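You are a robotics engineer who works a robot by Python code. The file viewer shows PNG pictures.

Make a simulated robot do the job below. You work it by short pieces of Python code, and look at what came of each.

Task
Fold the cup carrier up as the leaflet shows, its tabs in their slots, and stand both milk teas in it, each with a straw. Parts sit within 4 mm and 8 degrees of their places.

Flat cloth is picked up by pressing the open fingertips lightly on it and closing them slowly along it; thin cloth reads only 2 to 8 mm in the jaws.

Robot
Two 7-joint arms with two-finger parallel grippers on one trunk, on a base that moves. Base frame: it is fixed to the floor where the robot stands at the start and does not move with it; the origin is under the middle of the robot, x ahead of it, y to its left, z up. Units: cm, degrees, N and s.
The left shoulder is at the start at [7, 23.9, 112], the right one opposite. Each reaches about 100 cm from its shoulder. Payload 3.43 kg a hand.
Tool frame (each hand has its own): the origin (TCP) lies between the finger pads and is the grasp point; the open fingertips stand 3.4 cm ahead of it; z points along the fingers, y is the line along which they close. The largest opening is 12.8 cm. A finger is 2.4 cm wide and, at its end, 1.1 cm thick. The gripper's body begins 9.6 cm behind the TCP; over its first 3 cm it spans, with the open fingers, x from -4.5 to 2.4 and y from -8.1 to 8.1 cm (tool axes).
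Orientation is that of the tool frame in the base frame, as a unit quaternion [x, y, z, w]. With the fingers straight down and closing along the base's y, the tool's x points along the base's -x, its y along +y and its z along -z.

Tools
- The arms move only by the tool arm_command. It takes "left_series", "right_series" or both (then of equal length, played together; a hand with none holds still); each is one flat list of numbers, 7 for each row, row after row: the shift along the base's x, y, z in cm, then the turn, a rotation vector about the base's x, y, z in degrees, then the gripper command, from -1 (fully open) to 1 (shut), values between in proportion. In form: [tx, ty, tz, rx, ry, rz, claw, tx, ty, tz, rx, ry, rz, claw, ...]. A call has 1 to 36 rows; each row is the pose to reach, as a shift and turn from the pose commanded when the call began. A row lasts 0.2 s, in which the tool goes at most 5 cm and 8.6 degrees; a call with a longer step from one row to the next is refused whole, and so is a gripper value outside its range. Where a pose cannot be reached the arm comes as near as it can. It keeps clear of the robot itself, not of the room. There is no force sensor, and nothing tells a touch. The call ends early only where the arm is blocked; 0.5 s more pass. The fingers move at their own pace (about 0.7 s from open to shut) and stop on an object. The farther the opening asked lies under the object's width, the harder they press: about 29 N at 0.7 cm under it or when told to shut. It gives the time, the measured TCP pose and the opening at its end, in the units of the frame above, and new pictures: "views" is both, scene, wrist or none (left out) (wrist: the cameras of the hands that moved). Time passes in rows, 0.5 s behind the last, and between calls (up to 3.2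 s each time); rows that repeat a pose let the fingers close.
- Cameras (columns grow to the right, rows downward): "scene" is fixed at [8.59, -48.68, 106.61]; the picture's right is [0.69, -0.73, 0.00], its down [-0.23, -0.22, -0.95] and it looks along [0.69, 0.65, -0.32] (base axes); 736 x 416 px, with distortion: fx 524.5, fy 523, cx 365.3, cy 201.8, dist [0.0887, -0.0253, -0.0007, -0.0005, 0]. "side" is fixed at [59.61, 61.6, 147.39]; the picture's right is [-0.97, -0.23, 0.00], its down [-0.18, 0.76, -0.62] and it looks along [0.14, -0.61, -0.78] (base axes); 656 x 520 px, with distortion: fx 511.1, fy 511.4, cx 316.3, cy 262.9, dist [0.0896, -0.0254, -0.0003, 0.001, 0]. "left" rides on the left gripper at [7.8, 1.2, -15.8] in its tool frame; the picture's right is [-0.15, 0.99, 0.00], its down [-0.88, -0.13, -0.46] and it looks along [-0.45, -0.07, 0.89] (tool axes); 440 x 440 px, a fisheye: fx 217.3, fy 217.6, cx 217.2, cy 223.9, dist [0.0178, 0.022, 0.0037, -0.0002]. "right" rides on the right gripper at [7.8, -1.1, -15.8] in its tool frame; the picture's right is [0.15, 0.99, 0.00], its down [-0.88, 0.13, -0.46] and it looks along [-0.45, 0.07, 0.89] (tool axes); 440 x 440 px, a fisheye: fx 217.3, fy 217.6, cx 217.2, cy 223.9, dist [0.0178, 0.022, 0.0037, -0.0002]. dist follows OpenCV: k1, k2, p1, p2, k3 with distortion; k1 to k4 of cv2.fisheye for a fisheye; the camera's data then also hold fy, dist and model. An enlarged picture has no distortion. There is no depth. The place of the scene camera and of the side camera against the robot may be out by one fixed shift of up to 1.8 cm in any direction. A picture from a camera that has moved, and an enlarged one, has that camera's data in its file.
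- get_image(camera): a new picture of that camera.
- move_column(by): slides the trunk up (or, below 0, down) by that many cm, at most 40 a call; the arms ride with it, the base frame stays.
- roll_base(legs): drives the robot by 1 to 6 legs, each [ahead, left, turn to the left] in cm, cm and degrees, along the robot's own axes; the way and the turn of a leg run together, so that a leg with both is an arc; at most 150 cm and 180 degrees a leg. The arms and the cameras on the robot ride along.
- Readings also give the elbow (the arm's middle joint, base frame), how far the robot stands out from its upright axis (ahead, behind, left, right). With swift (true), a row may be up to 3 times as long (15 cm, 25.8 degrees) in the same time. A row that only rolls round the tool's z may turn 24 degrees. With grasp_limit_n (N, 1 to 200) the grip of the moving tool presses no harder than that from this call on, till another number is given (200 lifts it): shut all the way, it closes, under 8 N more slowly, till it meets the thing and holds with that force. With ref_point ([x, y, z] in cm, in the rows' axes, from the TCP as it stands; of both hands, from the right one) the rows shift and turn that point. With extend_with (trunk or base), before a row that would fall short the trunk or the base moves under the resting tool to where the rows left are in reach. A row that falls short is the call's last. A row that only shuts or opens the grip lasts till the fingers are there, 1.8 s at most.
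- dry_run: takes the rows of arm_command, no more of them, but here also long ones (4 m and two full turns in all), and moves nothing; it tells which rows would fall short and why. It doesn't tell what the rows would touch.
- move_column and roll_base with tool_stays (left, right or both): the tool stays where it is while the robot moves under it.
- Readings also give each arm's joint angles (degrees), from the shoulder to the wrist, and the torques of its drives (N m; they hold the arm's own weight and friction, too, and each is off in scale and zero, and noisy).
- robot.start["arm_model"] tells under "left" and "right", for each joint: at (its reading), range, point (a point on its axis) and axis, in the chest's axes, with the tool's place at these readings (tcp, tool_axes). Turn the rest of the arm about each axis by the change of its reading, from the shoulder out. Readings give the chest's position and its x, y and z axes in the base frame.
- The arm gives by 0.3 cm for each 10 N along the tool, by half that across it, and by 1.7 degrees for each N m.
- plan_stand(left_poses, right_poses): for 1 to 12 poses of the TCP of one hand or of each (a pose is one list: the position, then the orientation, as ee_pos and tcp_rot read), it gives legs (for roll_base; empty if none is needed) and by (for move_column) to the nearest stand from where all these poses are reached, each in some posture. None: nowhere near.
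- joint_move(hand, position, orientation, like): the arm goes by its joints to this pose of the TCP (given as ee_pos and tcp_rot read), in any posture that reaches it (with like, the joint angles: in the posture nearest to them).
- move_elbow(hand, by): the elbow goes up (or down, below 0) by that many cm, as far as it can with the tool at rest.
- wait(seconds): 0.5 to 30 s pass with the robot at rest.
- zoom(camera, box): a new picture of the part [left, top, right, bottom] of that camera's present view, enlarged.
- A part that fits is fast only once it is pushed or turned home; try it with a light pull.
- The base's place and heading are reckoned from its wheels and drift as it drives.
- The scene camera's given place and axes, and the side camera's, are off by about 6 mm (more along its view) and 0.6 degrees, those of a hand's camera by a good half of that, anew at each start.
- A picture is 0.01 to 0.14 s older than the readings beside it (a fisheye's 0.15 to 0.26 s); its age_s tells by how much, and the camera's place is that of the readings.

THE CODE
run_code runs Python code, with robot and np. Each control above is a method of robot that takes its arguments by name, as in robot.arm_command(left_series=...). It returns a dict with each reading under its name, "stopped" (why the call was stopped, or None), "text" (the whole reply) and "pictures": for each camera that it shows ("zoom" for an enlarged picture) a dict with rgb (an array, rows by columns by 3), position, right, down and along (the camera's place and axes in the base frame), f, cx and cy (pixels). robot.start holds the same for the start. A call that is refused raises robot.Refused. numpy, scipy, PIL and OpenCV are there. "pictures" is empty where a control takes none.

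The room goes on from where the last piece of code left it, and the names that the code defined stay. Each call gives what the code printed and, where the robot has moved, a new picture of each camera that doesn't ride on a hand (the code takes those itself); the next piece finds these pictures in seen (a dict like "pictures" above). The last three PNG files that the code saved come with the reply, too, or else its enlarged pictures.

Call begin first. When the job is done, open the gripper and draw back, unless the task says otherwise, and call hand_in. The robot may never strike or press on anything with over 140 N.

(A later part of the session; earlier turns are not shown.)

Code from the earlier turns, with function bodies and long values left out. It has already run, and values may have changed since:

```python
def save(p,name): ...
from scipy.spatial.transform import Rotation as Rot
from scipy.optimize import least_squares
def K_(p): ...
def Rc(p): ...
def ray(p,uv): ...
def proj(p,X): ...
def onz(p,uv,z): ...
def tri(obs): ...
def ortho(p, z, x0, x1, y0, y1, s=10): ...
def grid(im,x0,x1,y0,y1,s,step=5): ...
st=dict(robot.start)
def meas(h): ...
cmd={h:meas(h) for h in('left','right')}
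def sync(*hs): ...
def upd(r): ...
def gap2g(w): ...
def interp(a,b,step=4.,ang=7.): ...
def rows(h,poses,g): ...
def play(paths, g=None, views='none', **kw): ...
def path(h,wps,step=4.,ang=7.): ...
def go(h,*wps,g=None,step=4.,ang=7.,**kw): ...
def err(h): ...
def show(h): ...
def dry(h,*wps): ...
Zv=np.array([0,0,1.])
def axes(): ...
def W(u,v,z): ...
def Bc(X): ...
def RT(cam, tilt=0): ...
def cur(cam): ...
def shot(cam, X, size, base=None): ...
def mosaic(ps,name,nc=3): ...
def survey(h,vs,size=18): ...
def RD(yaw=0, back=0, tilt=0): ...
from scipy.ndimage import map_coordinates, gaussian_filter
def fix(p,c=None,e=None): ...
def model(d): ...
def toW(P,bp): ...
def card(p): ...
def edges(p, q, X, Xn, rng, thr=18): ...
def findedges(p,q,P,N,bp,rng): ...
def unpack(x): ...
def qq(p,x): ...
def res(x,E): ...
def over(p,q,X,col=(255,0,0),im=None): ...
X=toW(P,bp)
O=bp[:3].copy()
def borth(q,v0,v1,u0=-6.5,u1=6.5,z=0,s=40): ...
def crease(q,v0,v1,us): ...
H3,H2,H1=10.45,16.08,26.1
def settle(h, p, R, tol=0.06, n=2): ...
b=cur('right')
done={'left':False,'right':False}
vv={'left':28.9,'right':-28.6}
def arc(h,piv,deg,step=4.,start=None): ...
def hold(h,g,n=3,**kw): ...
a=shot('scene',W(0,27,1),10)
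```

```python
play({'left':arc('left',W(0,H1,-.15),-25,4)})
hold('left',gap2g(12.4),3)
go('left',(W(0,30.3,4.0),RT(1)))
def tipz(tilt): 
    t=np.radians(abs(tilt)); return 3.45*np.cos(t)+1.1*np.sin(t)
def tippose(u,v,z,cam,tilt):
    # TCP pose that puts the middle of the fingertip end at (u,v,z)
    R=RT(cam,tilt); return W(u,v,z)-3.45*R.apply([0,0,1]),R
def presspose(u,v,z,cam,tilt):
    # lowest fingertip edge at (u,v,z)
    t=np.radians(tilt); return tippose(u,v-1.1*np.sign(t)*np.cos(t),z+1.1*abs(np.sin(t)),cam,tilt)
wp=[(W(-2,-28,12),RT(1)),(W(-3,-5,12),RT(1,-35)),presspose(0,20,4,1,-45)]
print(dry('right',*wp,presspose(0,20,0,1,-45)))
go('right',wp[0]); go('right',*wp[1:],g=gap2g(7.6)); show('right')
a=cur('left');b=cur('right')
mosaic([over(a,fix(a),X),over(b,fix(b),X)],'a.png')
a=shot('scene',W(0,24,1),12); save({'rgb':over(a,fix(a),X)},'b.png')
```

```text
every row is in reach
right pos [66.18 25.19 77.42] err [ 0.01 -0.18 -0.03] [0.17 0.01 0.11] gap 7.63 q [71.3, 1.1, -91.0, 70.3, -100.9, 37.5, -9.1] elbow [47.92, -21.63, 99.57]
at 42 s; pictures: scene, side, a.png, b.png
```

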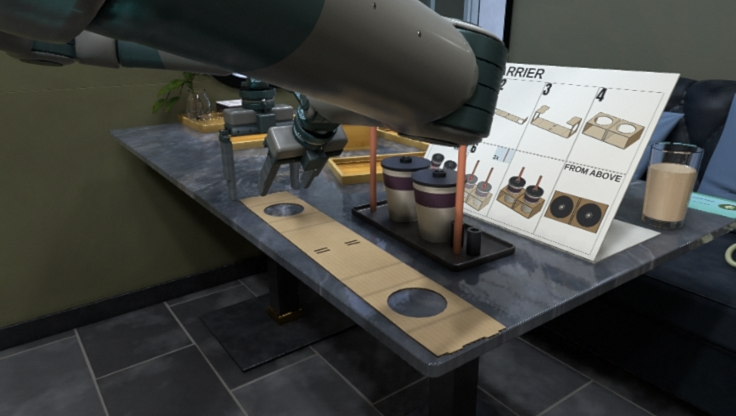

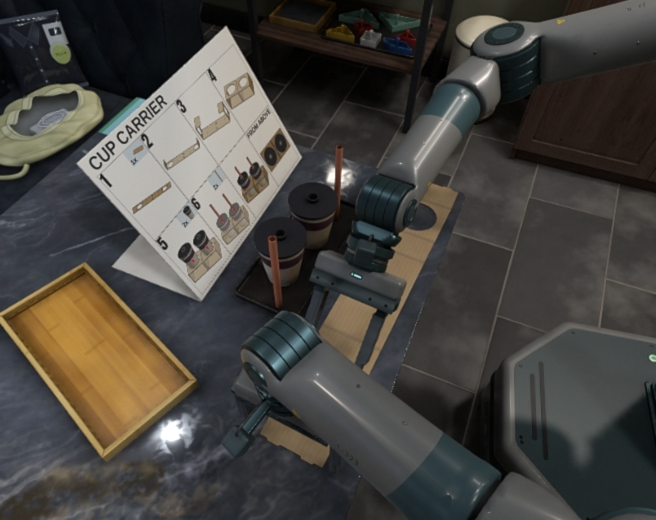

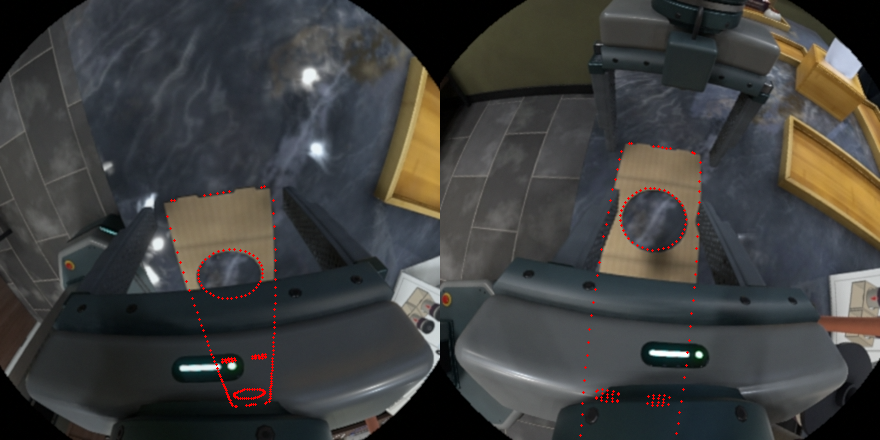

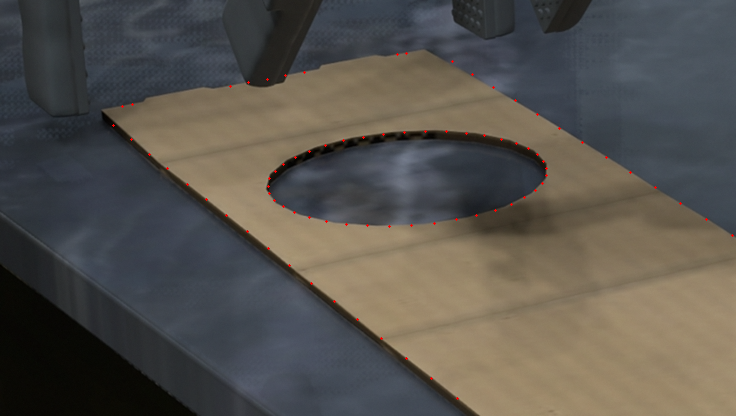

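```python
LEN=[H2-H3,H1-H2,5.45]
def frames(S):
    # S: du,dv,dpsi, left wall/top/flap, right wall/top/flap (deg), optional base pitch, dz -> list of (origin,eu,ev,en) in blank frame
    Q=Rot.from_euler('z',S[2],degrees=True); t=np.array([S[0],S[1],-.15])
    if len(S)>9: Q=Q*Rot.from_euler('x',S[9],degrees=True); t=t+[0,0,S[10]]
    F={'b':(t,Q.apply([1,0,0]),Q.apply([0,1,0]),Q.apply([0,0,1]))}
    for s,A,n in((1,S[3:6],'L'),(-1,S[6:9],'R')):
        p=np.array([0,s*H3,0.]);th=0
        for k in range(3):
            th+=np.radians(A[k]); e=np.array([0,s*np.cos(th),np.sin(th)]); nn=np.array([0,-s*np.sin(th),np.cos(th)])
            F[n+str(k)]=(t+Q.apply(p),Q.apply([1,0,0]),Q.apply(e),Q.apply(nn)); p=p+e*LEN[k]
    return F
def segs():
    w=5.44; G={}
    G['b']=[((s*w,-H3),(s*w,H3),(s,0)) for s in(1,-1)]
    for s in(1,-1):
        for t in(1,-1):
            G['b']+=[((t*1.64,s*.24),(t*4,s*.24),(0,s)),((t*1.64,s*.67),(t*4,s*.67),(0,-s)),((t*1.64,s*.24),(t*1.64,s*.67),(t,0)),((t*4,s*.24),(t*4,s*.67),(-t,0))]
    for n in'LR':
        G[n+'0']=[((s*w,0),(s*w,LEN[0]),(s,0)) for s in(1,-1)]
        G[n+'1']=[((s*w,0),(s*w,LEN[1]),(s,0)) for s in(1,-1)]
        for a in np.radians(np.arange(0,360,18)):
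            b=a+np.radians(18);m=(a+b)/2;r=3.92
            G[n+'1'].append(((r*np.cos(a),5.01+r*np.sin(a)),(r*np.cos(b),5.01+r*np.sin(b)),(-np.cos(m),-np.sin(m))))
        G[n+'2']=[((-1.7,5.45),(1.7,5.45),(0,1))]
        for s in(1,-1): G[n+'2']+=[((s*w,0),(s*5.22,5.45),(s,0)),((s*3.95,5.45),(s*5.22,5.45),(0,1)),((s*1.88,5.75),(s*3.75,5.75),(0,1))]
    return G
PTS={}
for k,G in segs().items():
    P_=[];N_=[]
    for a,b,n in G:
        a=np.array(a);b=np.array(b);m=max(1,int(np.linalg.norm(b-a)/.6))
        for f in(np.arange(m)+.5)/m: P_.append(a+(b-a)*f);N_.append(n)
    PTS[k]=(np.array(P_),np.array(N_,float))
def B2W(P):
    U,V=axes(); return O+np.array(P)@np.array([U,V,Zv])
def mpts(S,campos,side=None):
    F=frames(S); c=Bc(campos); X=[];Xn=[];Xt=[];sd={};nm=[]
    for k,(P_,N_) in PTS.items():
        o,eu,ev,en=F[k]; sd[k]=side[k] if side else np.sign((c-o)@en)
        M=np.array([eu,ev]); X.append(o+P_@M+.15*sd[k]*en); Xn.append(N_@M); Xt.append(np.c_[-N_[:,1],N_[:,0]]@M); nm+=[k]*len(P_)
    X=np.vstack(X); return B2W(X),B2W(X+.05*np.vstack(Xn)),B2W(X+.05*np.vstack(Xt)),sd,np.array(nm)
def ov(p,S):
    q=fix(p); X=mpts(S,q['position'])[0]; return over(p,q,X[(X-q['position'])@q['along']>1])
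def fedges(p,S,rng):
    q=fix(p); X,Xn,Xt,sd,nm=mpts(S,q['position']); uv=proj(q,X); ut=proj(q,Xt)-uv; un=proj(q,Xn)-uv
    n=np.c_[ut[:,1],-ut[:,0]]; n/=np.linalg.norm(n,axis=1)[:,None]+1e-9; n*=np.sign((n*un).sum(1))[:,None]
    dep=(X-q['position'])@q['along']; C=card(p);H,Wd=C.shape;out=[]
    for i in range(len(X)):
        if not(dep[i]>3 and 6<uv[i,0]<Wd-6 and 6<uv[i,1]<H-6): continue
        m=max(2.5,rng*q['f']/dep[i]); t=np.arange(-m-2,m+2.01,0.25); xy=uv[i]+t[:,None]*n[i]
        f=map_coordinates(C,[xy[:,1],xy[:,0]],order=1,mode='nearest'); g=f[:-16]-f[16:]; k=np.argmax(g)
        if g[k]<10 or k in(0,len(g)-1): continue
        seg=f[k:k+17]; wt=np.clip(seg[:-1]-seg[1:],0,None)**2; tt=(wt*(t[k:k+16]+.125)).sum()/wt.sum()
        out.append((i,*(uv[i]+tt*n[i]),*n[i]))
    return np.array(out).reshape(-1,5),sd
def score(p,S):
    q=fix(p); X,Xn,Xt,sd,nm=mpts(S,q['position']); uv=proj(q,X); ut=proj(q,Xt)-uv; un=proj(q,Xn)-uv
    n=np.c_[ut[:,1],-ut[:,0]]; n/=np.linalg.norm(n,axis=1)[:,None]+1e-9; n*=np.sign((n*un).sum(1))[:,None]
    C=card(p); a=uv-4*n;b=uv+4*n
    return np.clip(map_coordinates(C,a.T[::-1],order=1,mode='nearest')-map_coordinates(C,b.T[::-1],order=1,mode='nearest'),0,30)[(uv>0).all(1)&(uv[:,0]<C.shape[1])&(uv[:,1]<C.shape[0])].sum()
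def fit(ps,S,free,scan=None,rngs=(.5,.25,.12)):
    S=np.array(S,float)
    for i,vals in(scan or {}).items():
        sc=[]
        for v in vals: S[i]=v; sc.append(sum(score(p,S) for p in ps))
        S[i]=vals[int(np.argmax(sc))]
    qs=[fix(p) for p in ps]; free=list(free)
    for rng in rngs:
        E=[fedges(p,S,rng) for p in ps]; S0_=S.copy()
        def f(y):
            T=S0_.copy();T[free]=y
            return np.concatenate([((proj(q,mpts(T,q['position'],sd)[0][e[:,0].astype(int)])-e[:,1:3])*e[:,3:5]).sum(1) for q,(e,sd) in zip(qs,E) if len(e)]+[(y-S0_[free])*.2])
        s=least_squares(f,S[free],loss='cauchy',f_scale=1.5,max_nfev=20); S[free]=s.x
    print('fit',S,'n',len(s.fun),'med',round(float(np.median(abs(s.fun))),2)); return S
S=np.zeros(9)
go('right',presspose(0,20,.6,1,-45),step=2)
for z in(.2,0.05,-.1,-.25): go('right',presspose(0,20,z,1,-45)); print(z,*err('right'),st['right_joint torques'][:4])
go('left',(W(-.1,30.3,3.02),RT(1)),step=.5)
hold('left',gap2g(11.4),2); hold('left',1,4); show('left')
def swing(h,piv,pt,deg,tool,step=4.):
    # the pinch point pt goes deg about piv; the tool turns by 'tool' about the pinch point
    U,V=axes(); p0,R0_=cmd[h]; n=max(1,int(np.ceil(max(abs(deg),abs(tool))/step))); out=[]
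    for k in range(1,n+1):
        Q=Rot.from_rotvec(U*np.radians(deg*k/n)); T=Rot.from_rotvec(U*np.radians(tool*k/n))
        out.append((piv+Q.apply(pt-piv)+T.apply(p0-pt),T*R0_))
    return out
play({'left':swing('left',W(0,H1,-.15),W(0,29.4,-.15),55,5,3)}); show('left')
ps=[shot('scene',W(0,26,2),12),shot('right',W(0,27,2),16),shot('left',W(0,27,2),16)]
S=fit(ps,S,[0,1,4,5],{5:np.arange(0,90,2)}); mosaic([ov(p,S) for p in ps],'a.png',2)
```

```text
0.2 [ 0.01 -0.22 -0.18] [0.17 0.01 0.11] [25.77, -2.14, 6.35, 2.09]
0.05 [-0.01 -0.22 -0.08] [ 0.27 -0.04 -0.  ] [24.94, -0.88, 6.02, 1.75]
-0.1 [ 0.03 -0.25  0.28] [ 0.48 -0.14 -0.02] [23.17, -1.52, 5.27, 2.28]
-0.25 [ 0.02 -0.26  0.42] [ 0.57 -0.26  0.02] [22.45, -1.77, 4.16, 1.8]
left pos [68.97 37.06 73.36] err [0.01 0.06 0.1 ] [-0.32  0.04  0.02] gap 10.41 q [70.0, 43.7, -79.8, 74.6, 77.4, -82.3, -73.5] elbow [38.46, 51.43, 102.59]
left pos [68.76 35.27 76.15] err [ 0.21 -0.09  0.12] [-0.31  0.25 -0.15] gap 6.84 q [72.5, 43.0, -81.0, 80.4, 73.5, -86.8, -66.9] elbow [39.17, 50.67, 103.8]
fit [-0.14 -0.4   0.    0.    0.46 17.5   0.    0.    0.  ] n 157 med 1.03
at 54 s; pictures: scene, side, a.png
```

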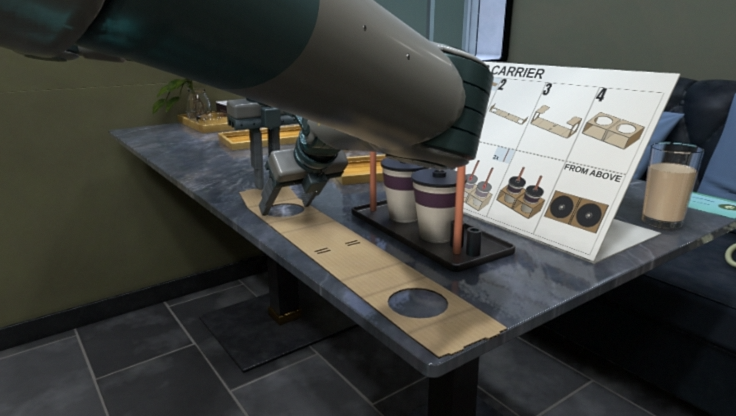

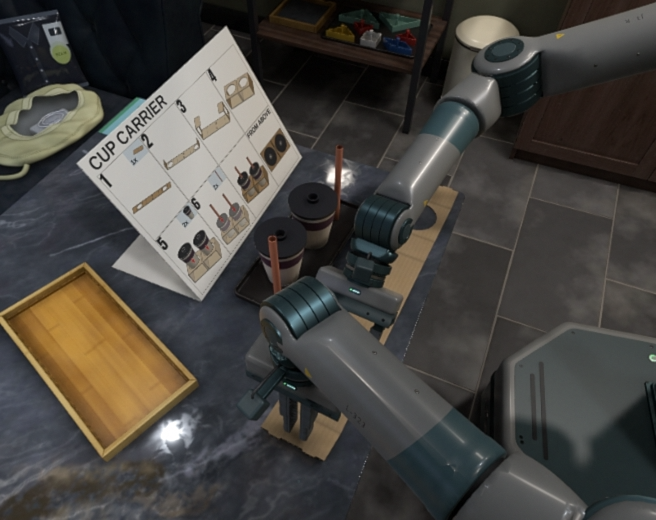

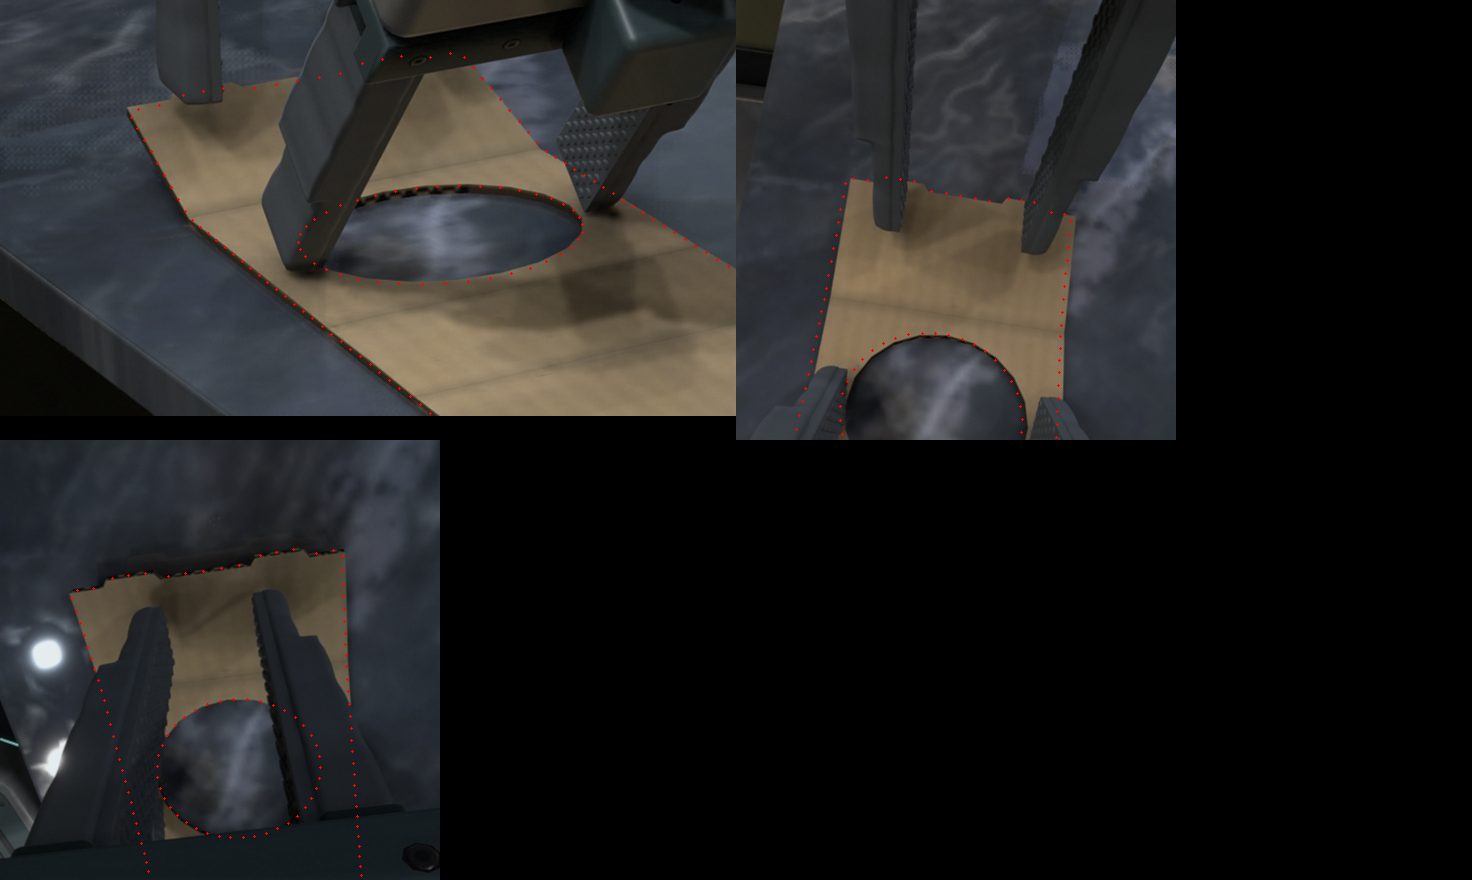

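```python
def onpanel(S,k,r,n=0.,u=0.):
    o,eu,ev,en=frames(S)[k]; return B2W(o+ev*r+en*n+eu*u)
hold('left',gap2g(12.4),2)
S=fit([ps[0],ps[2]],S,[0,1,5])
pt=onpanel(S,'L2',3.5); b=Bc(pt); print(b)
go('left',(W(b[0],b[1]+1.1,5.5),RT(1)),(W(b[0],b[1]+1.1,3.25),RT(1)),step=1.5)
hold('left',gap2g(11.2),2); hold('left',1,3,grasp_limit_n=25); show('left')
play({'left':swing('left',onpanel(S,'L2',0),pt,40,20,3)}); show('left')
ps=[shot('scene',W(0,26,2),12),shot('right',W(0,27,2),16),shot('left',W(0,27,2),16)]
S=fit(ps,S,[0,1,4,5],{5:np.arange(0,90,2)}); mosaic([ov(p,S) for p in ps],'a.png',2)
```

```text
fit [-0.14 -0.35  0.    0.    0.46 18.57  0.    0.    0.  ] n 142 med 1.15
[-0.14 29.06  1.07]
left pos [68.95 36.8  73.65] err [ 0.07 -0.08  0.16] [-0.3   0.2  -0.14] gap 10.38 q [69.6, 43.5, -78.9, 74.9, 76.8, -83.1, -73.5] elbow [38.56, 50.83, 102.11]
left pos [68.44 34.74 75.71] err [0.12 0.11 0.12] [0.44 0.01 0.05] gap 10.38 q [73.9, 39.2, -87.4, 85.0, 60.8, -92.5, -56.6] elbow [40.94, 48.56, 103.99]
fit [-0.2  -0.51  0.    0.    1.54 49.33  0.    0.    0.  ] n 186 med 0.82
at 63 s; pictures: scene, side, a.png
```

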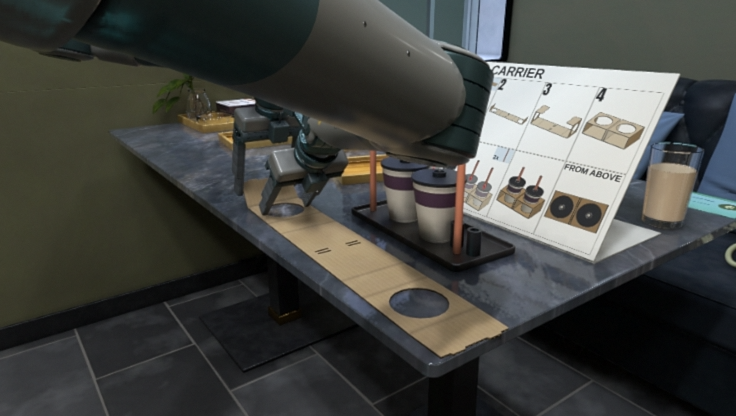

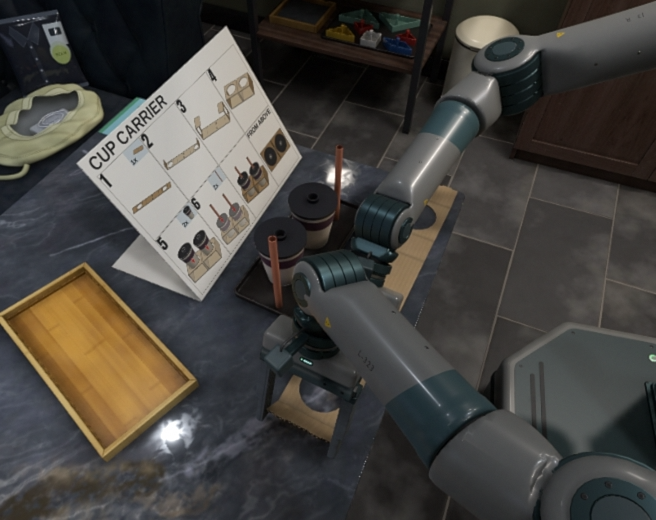

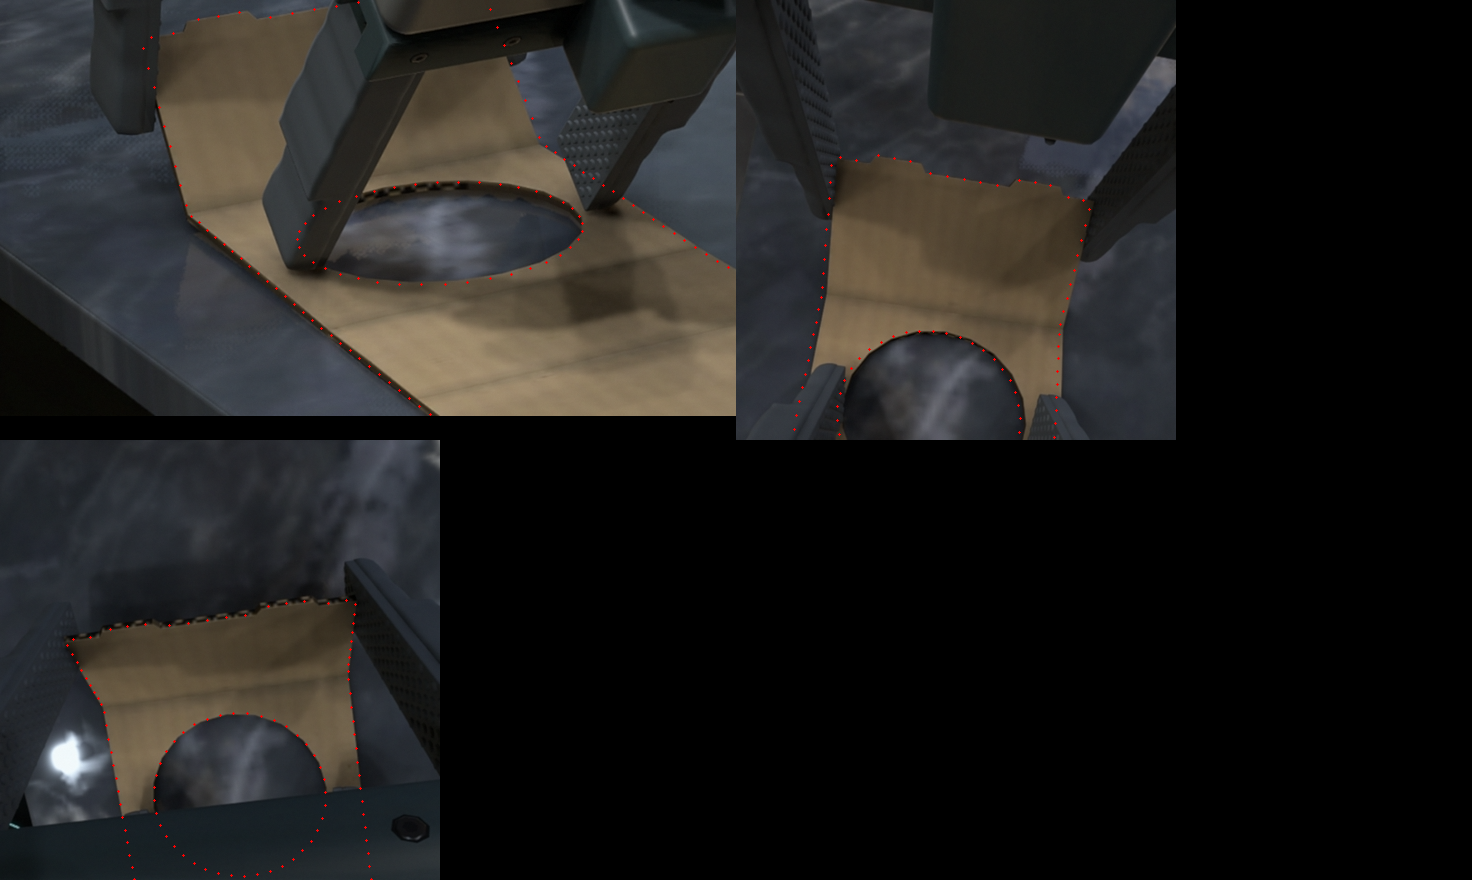

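```python
hold('left',gap2g(12.4),4)
ps=[shot('scene',W(0,26,2),12),shot('right',W(0,27,2),16),shot('left',W(0,27,2),16)]
S=fit(ps,S,[0,1,4,5],{5:np.arange(0,90,2)}); mosaic([ov(p,S) for p in ps],'a.png',2)
upd(robot.wait(seconds=5))
ps=[shot('scene',W(0,26,2),12),shot('right',W(0,27,2),16),shot('left',W(0,27,2),16)]
S=fit(ps,S,[0,1,4,5])
```

```text
fit [-0.18 -0.47  0.    0.    0.22 21.51  0.    0.    0.  ] n 214 med 0.93
fit [-0.17 -0.48  0.    0.    0.13 21.79  0.    0.    0.  ] n 221 med 0.94
at 69 s; pictures: scene, side, a.png
```

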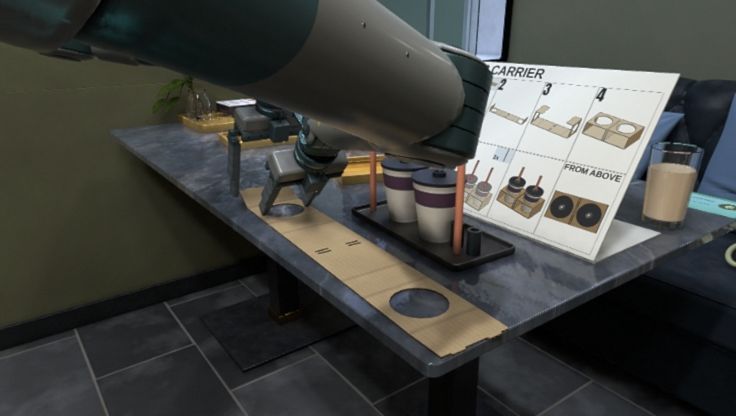

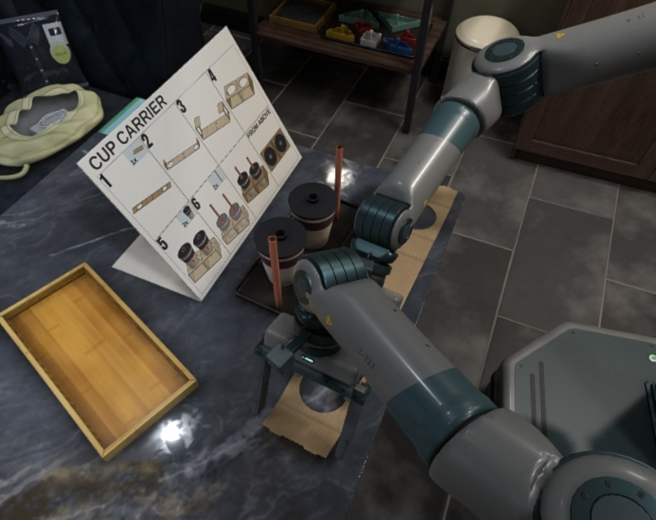

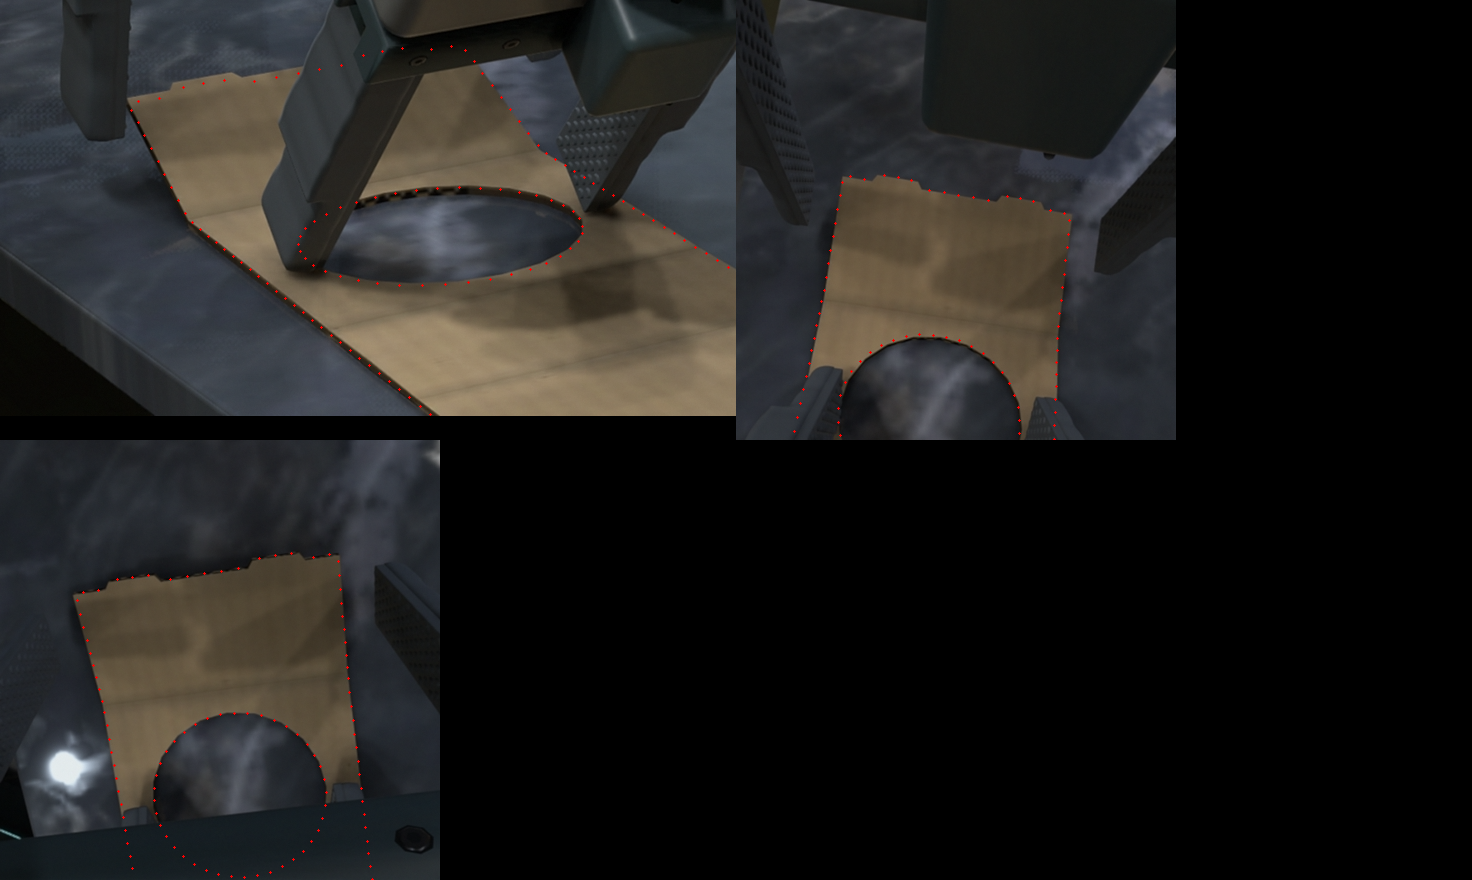

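```python
def look(S,free,scan,at,cams=('scene','right','left'),name='a.png',size=16):
    ps=[shot(c,at,size*(.75 if c=='scene' else 1)) for c in cams]
    S=fit(ps,S,free,scan)
    if name: mosaic([ov(p,S) for p in ps],name,2)
    return S
pt=onpanel(S,'L2',3.5); b=Bc(pt); print(b)
go('left',(W(b[0],b[1]+1.1,5.5),RT(1)),(W(b[0],b[1]+1.1,3.25),RT(1)),step=1.5)
hold('left',gap2g(11.2),2); hold('left',1,3); show('left')
play({'left':swing('left',onpanel(S,'L2',0),pt,65,20,3)}); show('left')
S=look(S,[0,1,4,5],{5:np.arange(0,110,2)},W(0,26,2))
hold('left',gap2g(12.4),4)
S=look(S,[0,1,4,5],{5:np.arange(0,110,2)},W(0,26,2),name='b.png')
```

```text
[-0.17 28.87  1.18]
left pos [68.82 36.59 73.86] err [ 0.01 -0.1   0.37] [-0.37  0.29 -0.14] gap 10.4 q [69.4, 43.5, -78.7, 75.4, 76.5, -83.1, -72.9] elbow [38.45, 51.25, 102.38]
left pos [68.05 33.08 76.16] err [0.16 0.11 0.23] [0.53 0.05 0.23] gap 10.4 q [74.8, 38.2, -88.0, 86.5, 61.6, -94.0, -54.3] elbow [41.48, 47.97, 103.96]
fit [-0.15 -0.58  0.    0.    0.37 78.58  0.    0.    0.  ] n 199 med 1.04
fit [-0.17 -0.47  0.    0.    0.22 44.54  0.    0.    0.  ] n 199 med 0.65
at 78 s; pictures: scene, side, a.png, b.png
```

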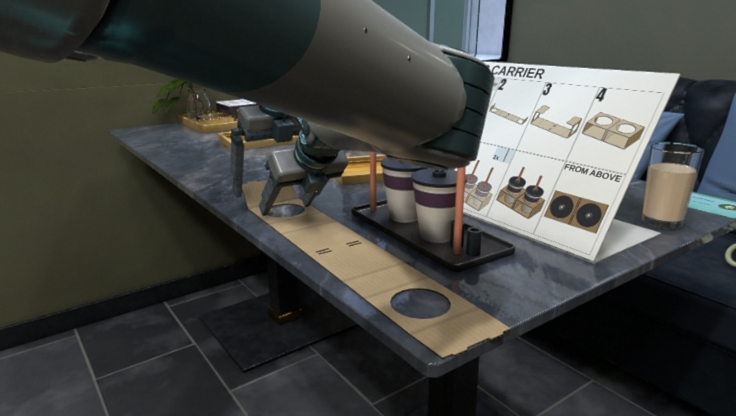

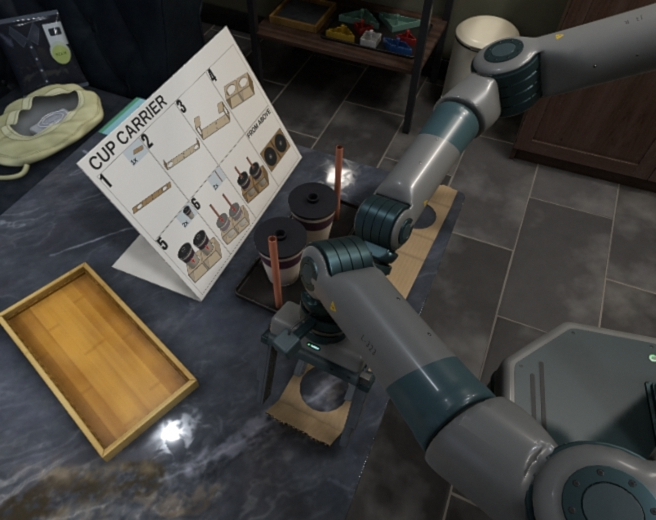

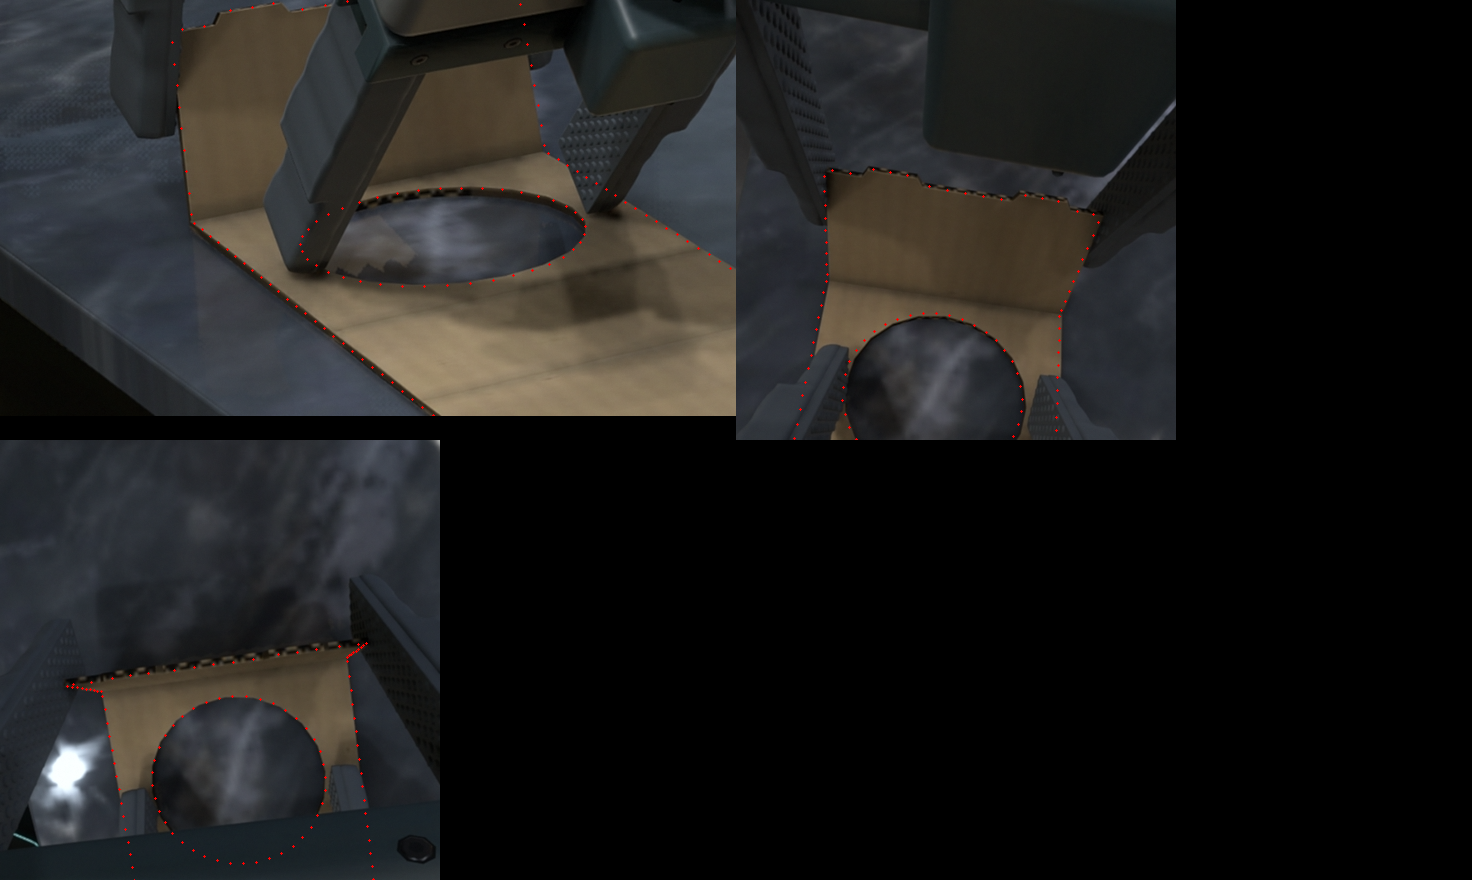

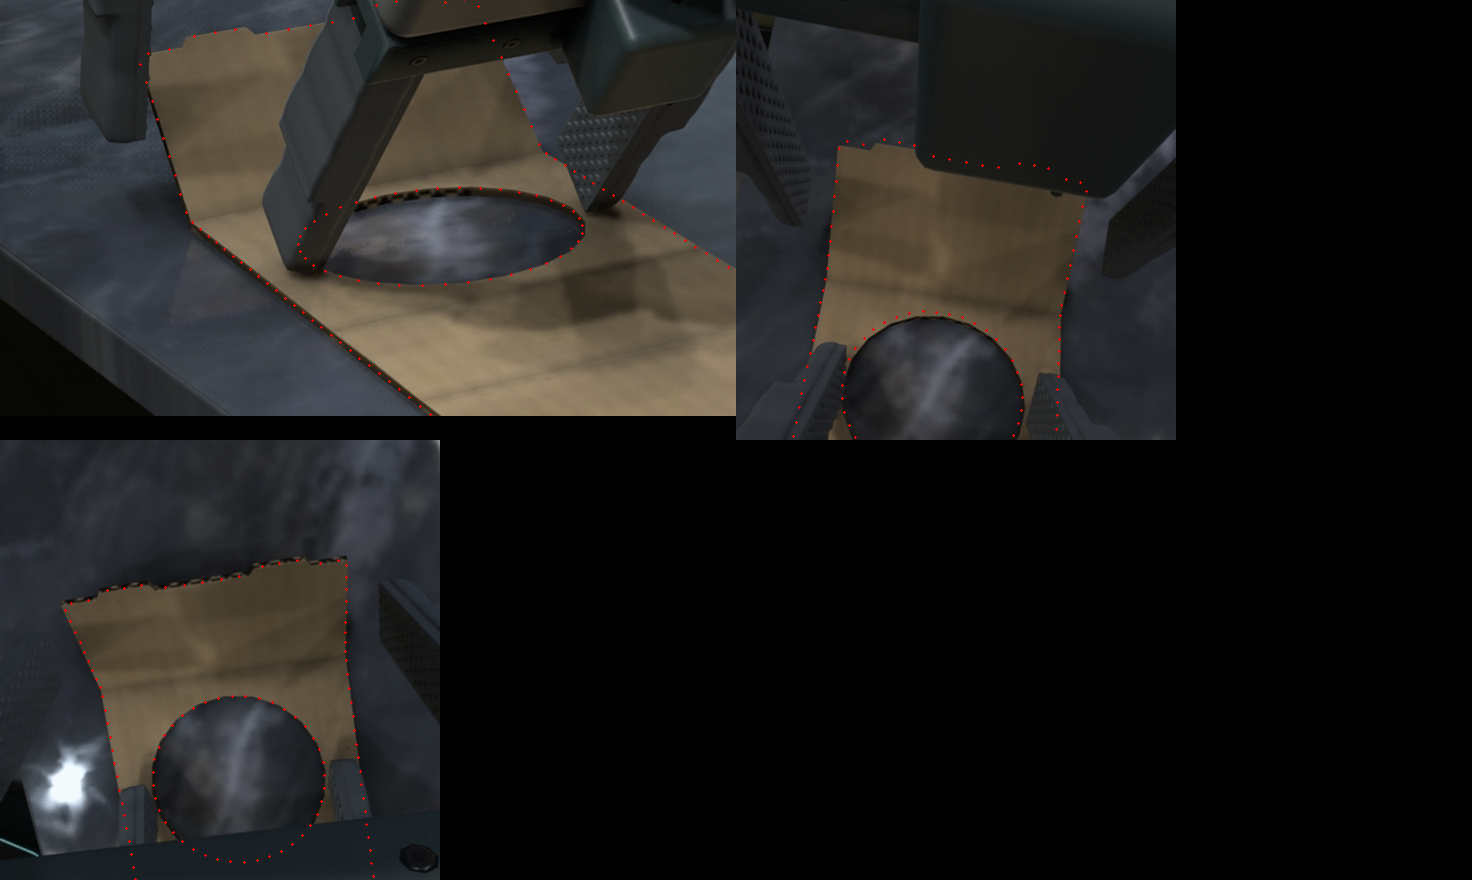

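```python
def cornerpose(pt,cam,tilt,s):
    # the fingertip's corner that faces the middle (s=+1: left end) at world point pt
    R=RT(cam,tilt); return pt-R.apply([-s*cam*1.1,0,3.35]),R
def pushpt(S,k,ang,r):
    # point on the outer face of panel k if it stood at absolute angle ang
    s=1 if k[0]=='L' else -1; o=frames(S)[k][0]; a=np.radians(ang)
    return B2W(o+r*np.array([0,s*np.cos(a),np.sin(a)])-.15*np.array([0,-s*np.sin(a),np.cos(a)]))
def pusharc(S,k,a0,a1,r,t0,t1,cam,step=4):
    s=1 if k[0]=='L' else -1; n=max(1,int(np.ceil(max(abs(a1-a0),abs(t1-t0))/step)))
    return [cornerpose(pushpt(S,k,a0+(a1-a0)*i/n,r),cam,s*(t0+(t1-t0)*i/n),s) for i in range(n+1)]
pa=pusharc(S,'L2',35,130,4,40,25,1); U,V=axes()
go('left',(W(0,32,9),RT(1,10)),(pa[0][0]+4*V+2*Zv,pa[0][1]))
go('left',(pa[0][0]+3*V,pa[0][1]),g=gap2g(4.5)); go('left',pa[0],step=1); show('left')
play({'left':pa[1:]}); show('left')
S=look(S,[0,1,4,5],{5:np.arange(60,150,2)},W(0,25,2))
play({'left':pusharc(S,'L2',130,70,4,25,35,1)[1:]})
S=look(S,[0,1,4,5],{5:np.arange(60,110,2)},W(0,25,2),name='b.png')
```

```text
left pos [69.36 38.38 74.67] err [ 0.06 -0.28  0.51] [ 0.08  0.01 -0.45] gap 4.52 q [66.3, 38.4, -67.6, 37.7, 111.0, -92.7, -109.9] elbow [39.83, 47.96, 100.07]
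left pos [67.59 32.29 76.34] err [-0.16 -0.15  0.48] [-0.06 -0.29 -0.1 ] gap 4.52 q [67.0, 44.6, -71.5, 69.3, 98.9, -82.5, -84.1] elbow [37.4, 51.78, 101.37]
fit [ -0.1   -0.67   0.     0.    -0.4  127.33   0.     0.     0.  ] n 163 med 0.81
fit [-0.13 -0.54  0.    0.    0.22 86.75  0.    0.    0.  ] n 270 med 0.81
at 94 s; pictures: scene, side, a.png, b.png
```

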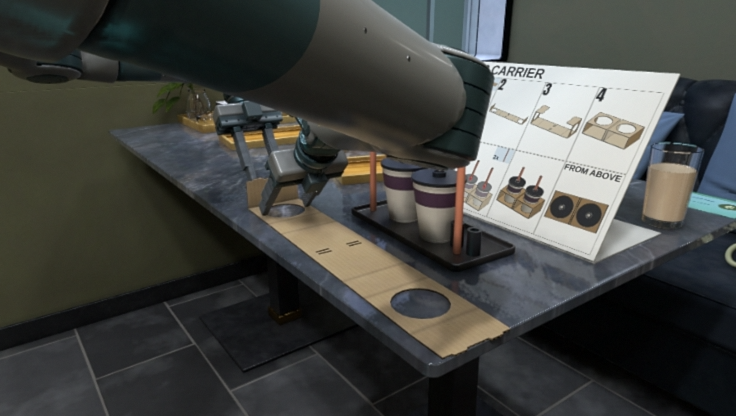

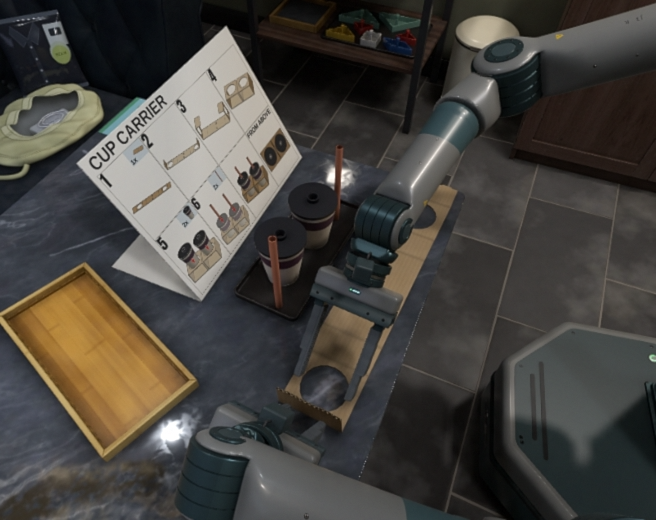

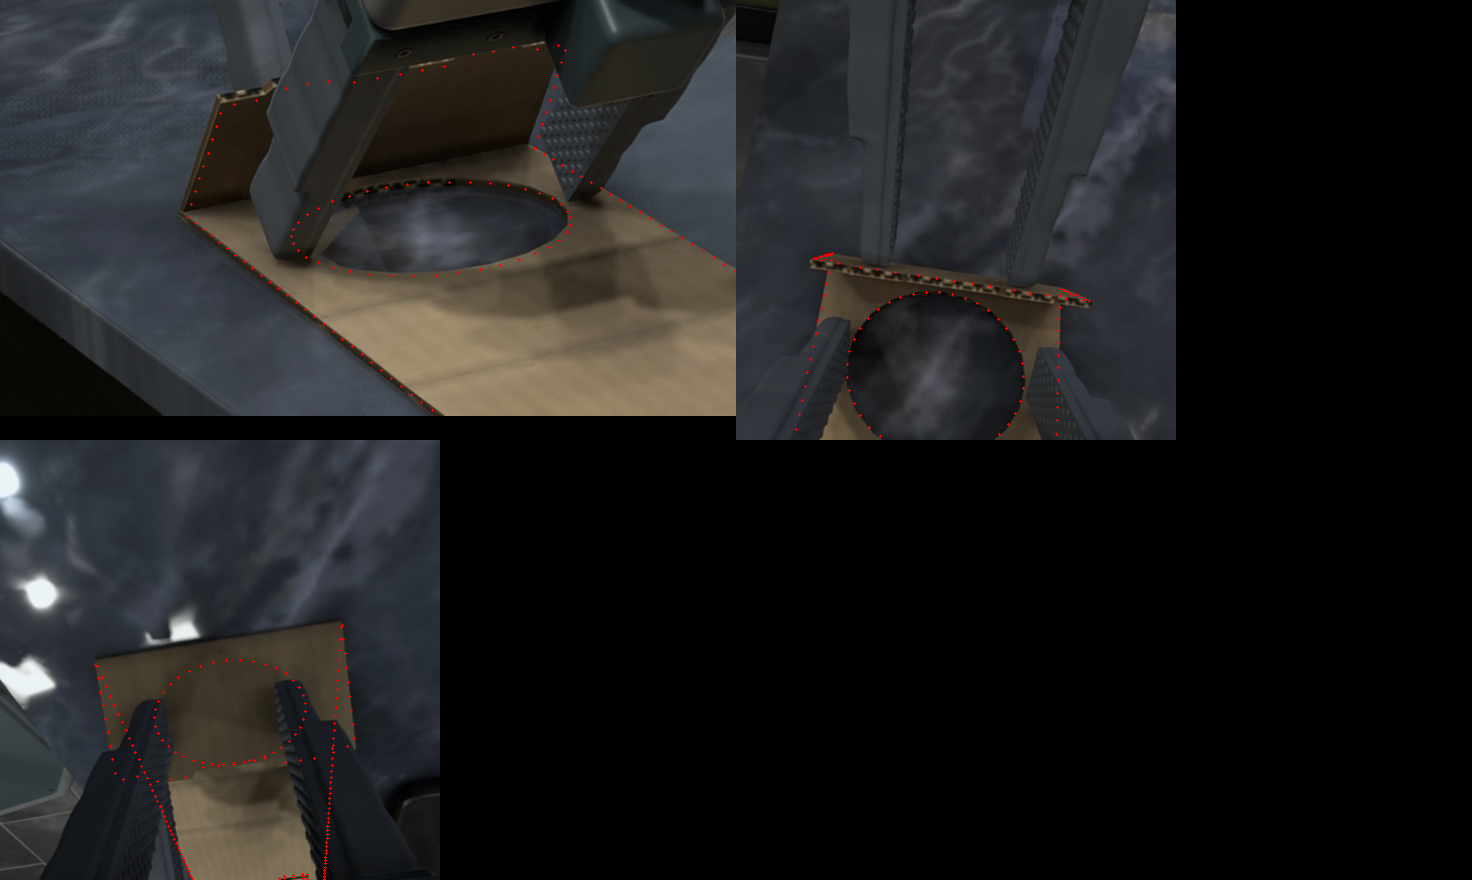

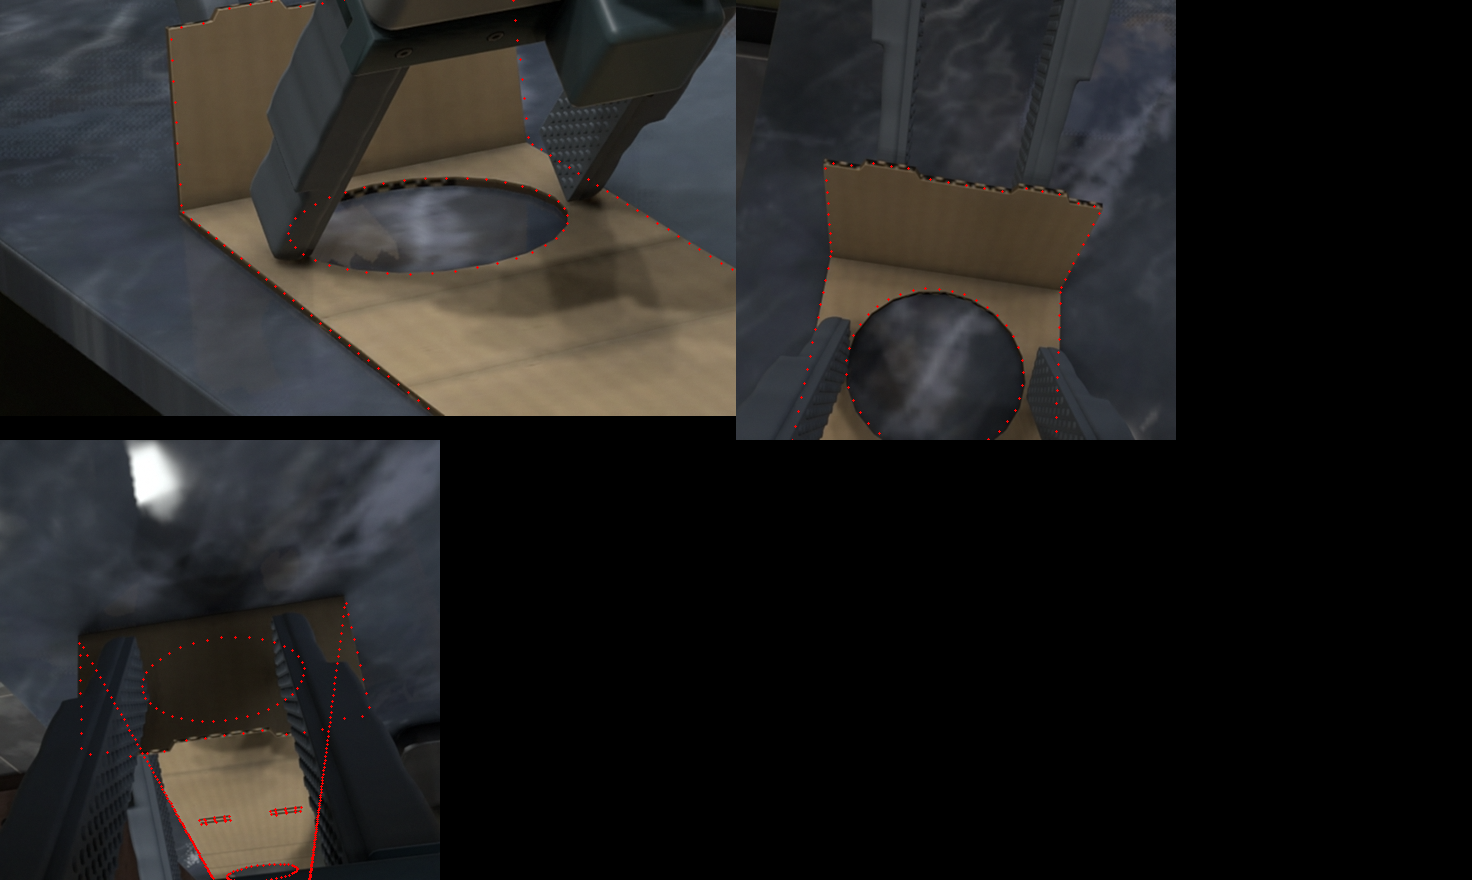

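```python
play({'left':pusharc(S,'L2',70,133.5,4,35,25,1)[1:]}); show('left')
S=look(S,[0,1,4,5],{5:np.arange(100,150,2)},W(0,25,2),name=None)
play({'left':pusharc(S,'L2',133.5,70,4,25,35,1)[1:]})
go('left',(W(0,32,12),RT(1,10)),g=-1)
S=look(S,[0,1,4,5],{5:np.arange(60,110,2)},W(0,25,2),name='b.png'); show('left');show('right')
```

```text
left pos [67.65 32.01 76.06] err [-0.07 -0.17  0.36] [ 0.07 -0.05 -0.06] gap 4.52 q [66.1, 44.0, -70.1, 69.0, 97.9, -83.1, -83.9] elbow [37.67, 51.8, 100.55]
fit [ -0.12  -0.71   0.     0.     0.32 131.32   0.     0.     0.  ] n 150 med 0.73
fit [-0.19 -0.6   0.    0.    0.44 93.8   0.    0.    0.  ] n 175 med 1.35
left pos [69.31 38.51 82.33] err [-0.16 -0.12  0.09] [ 0.01 -0.09 -0.03] gap 12.8 q [74.6, 46.7, -73.5, 72.1, 88.1, -89.8, -80.1] elbow [37.66, 52.89, 105.91]
right pos [66.24 25.22 73.53] err [ 0.07 -0.15  0.33] [ 0.65 -0.2   0.05] gap 7.63 q [68.6, 0.1, -92.7, 66.4, -99.4, 34.0, -13.2] elbow [46.79, -20.66, 97.54]
at 103 s; pictures: scene, side, b.png
```

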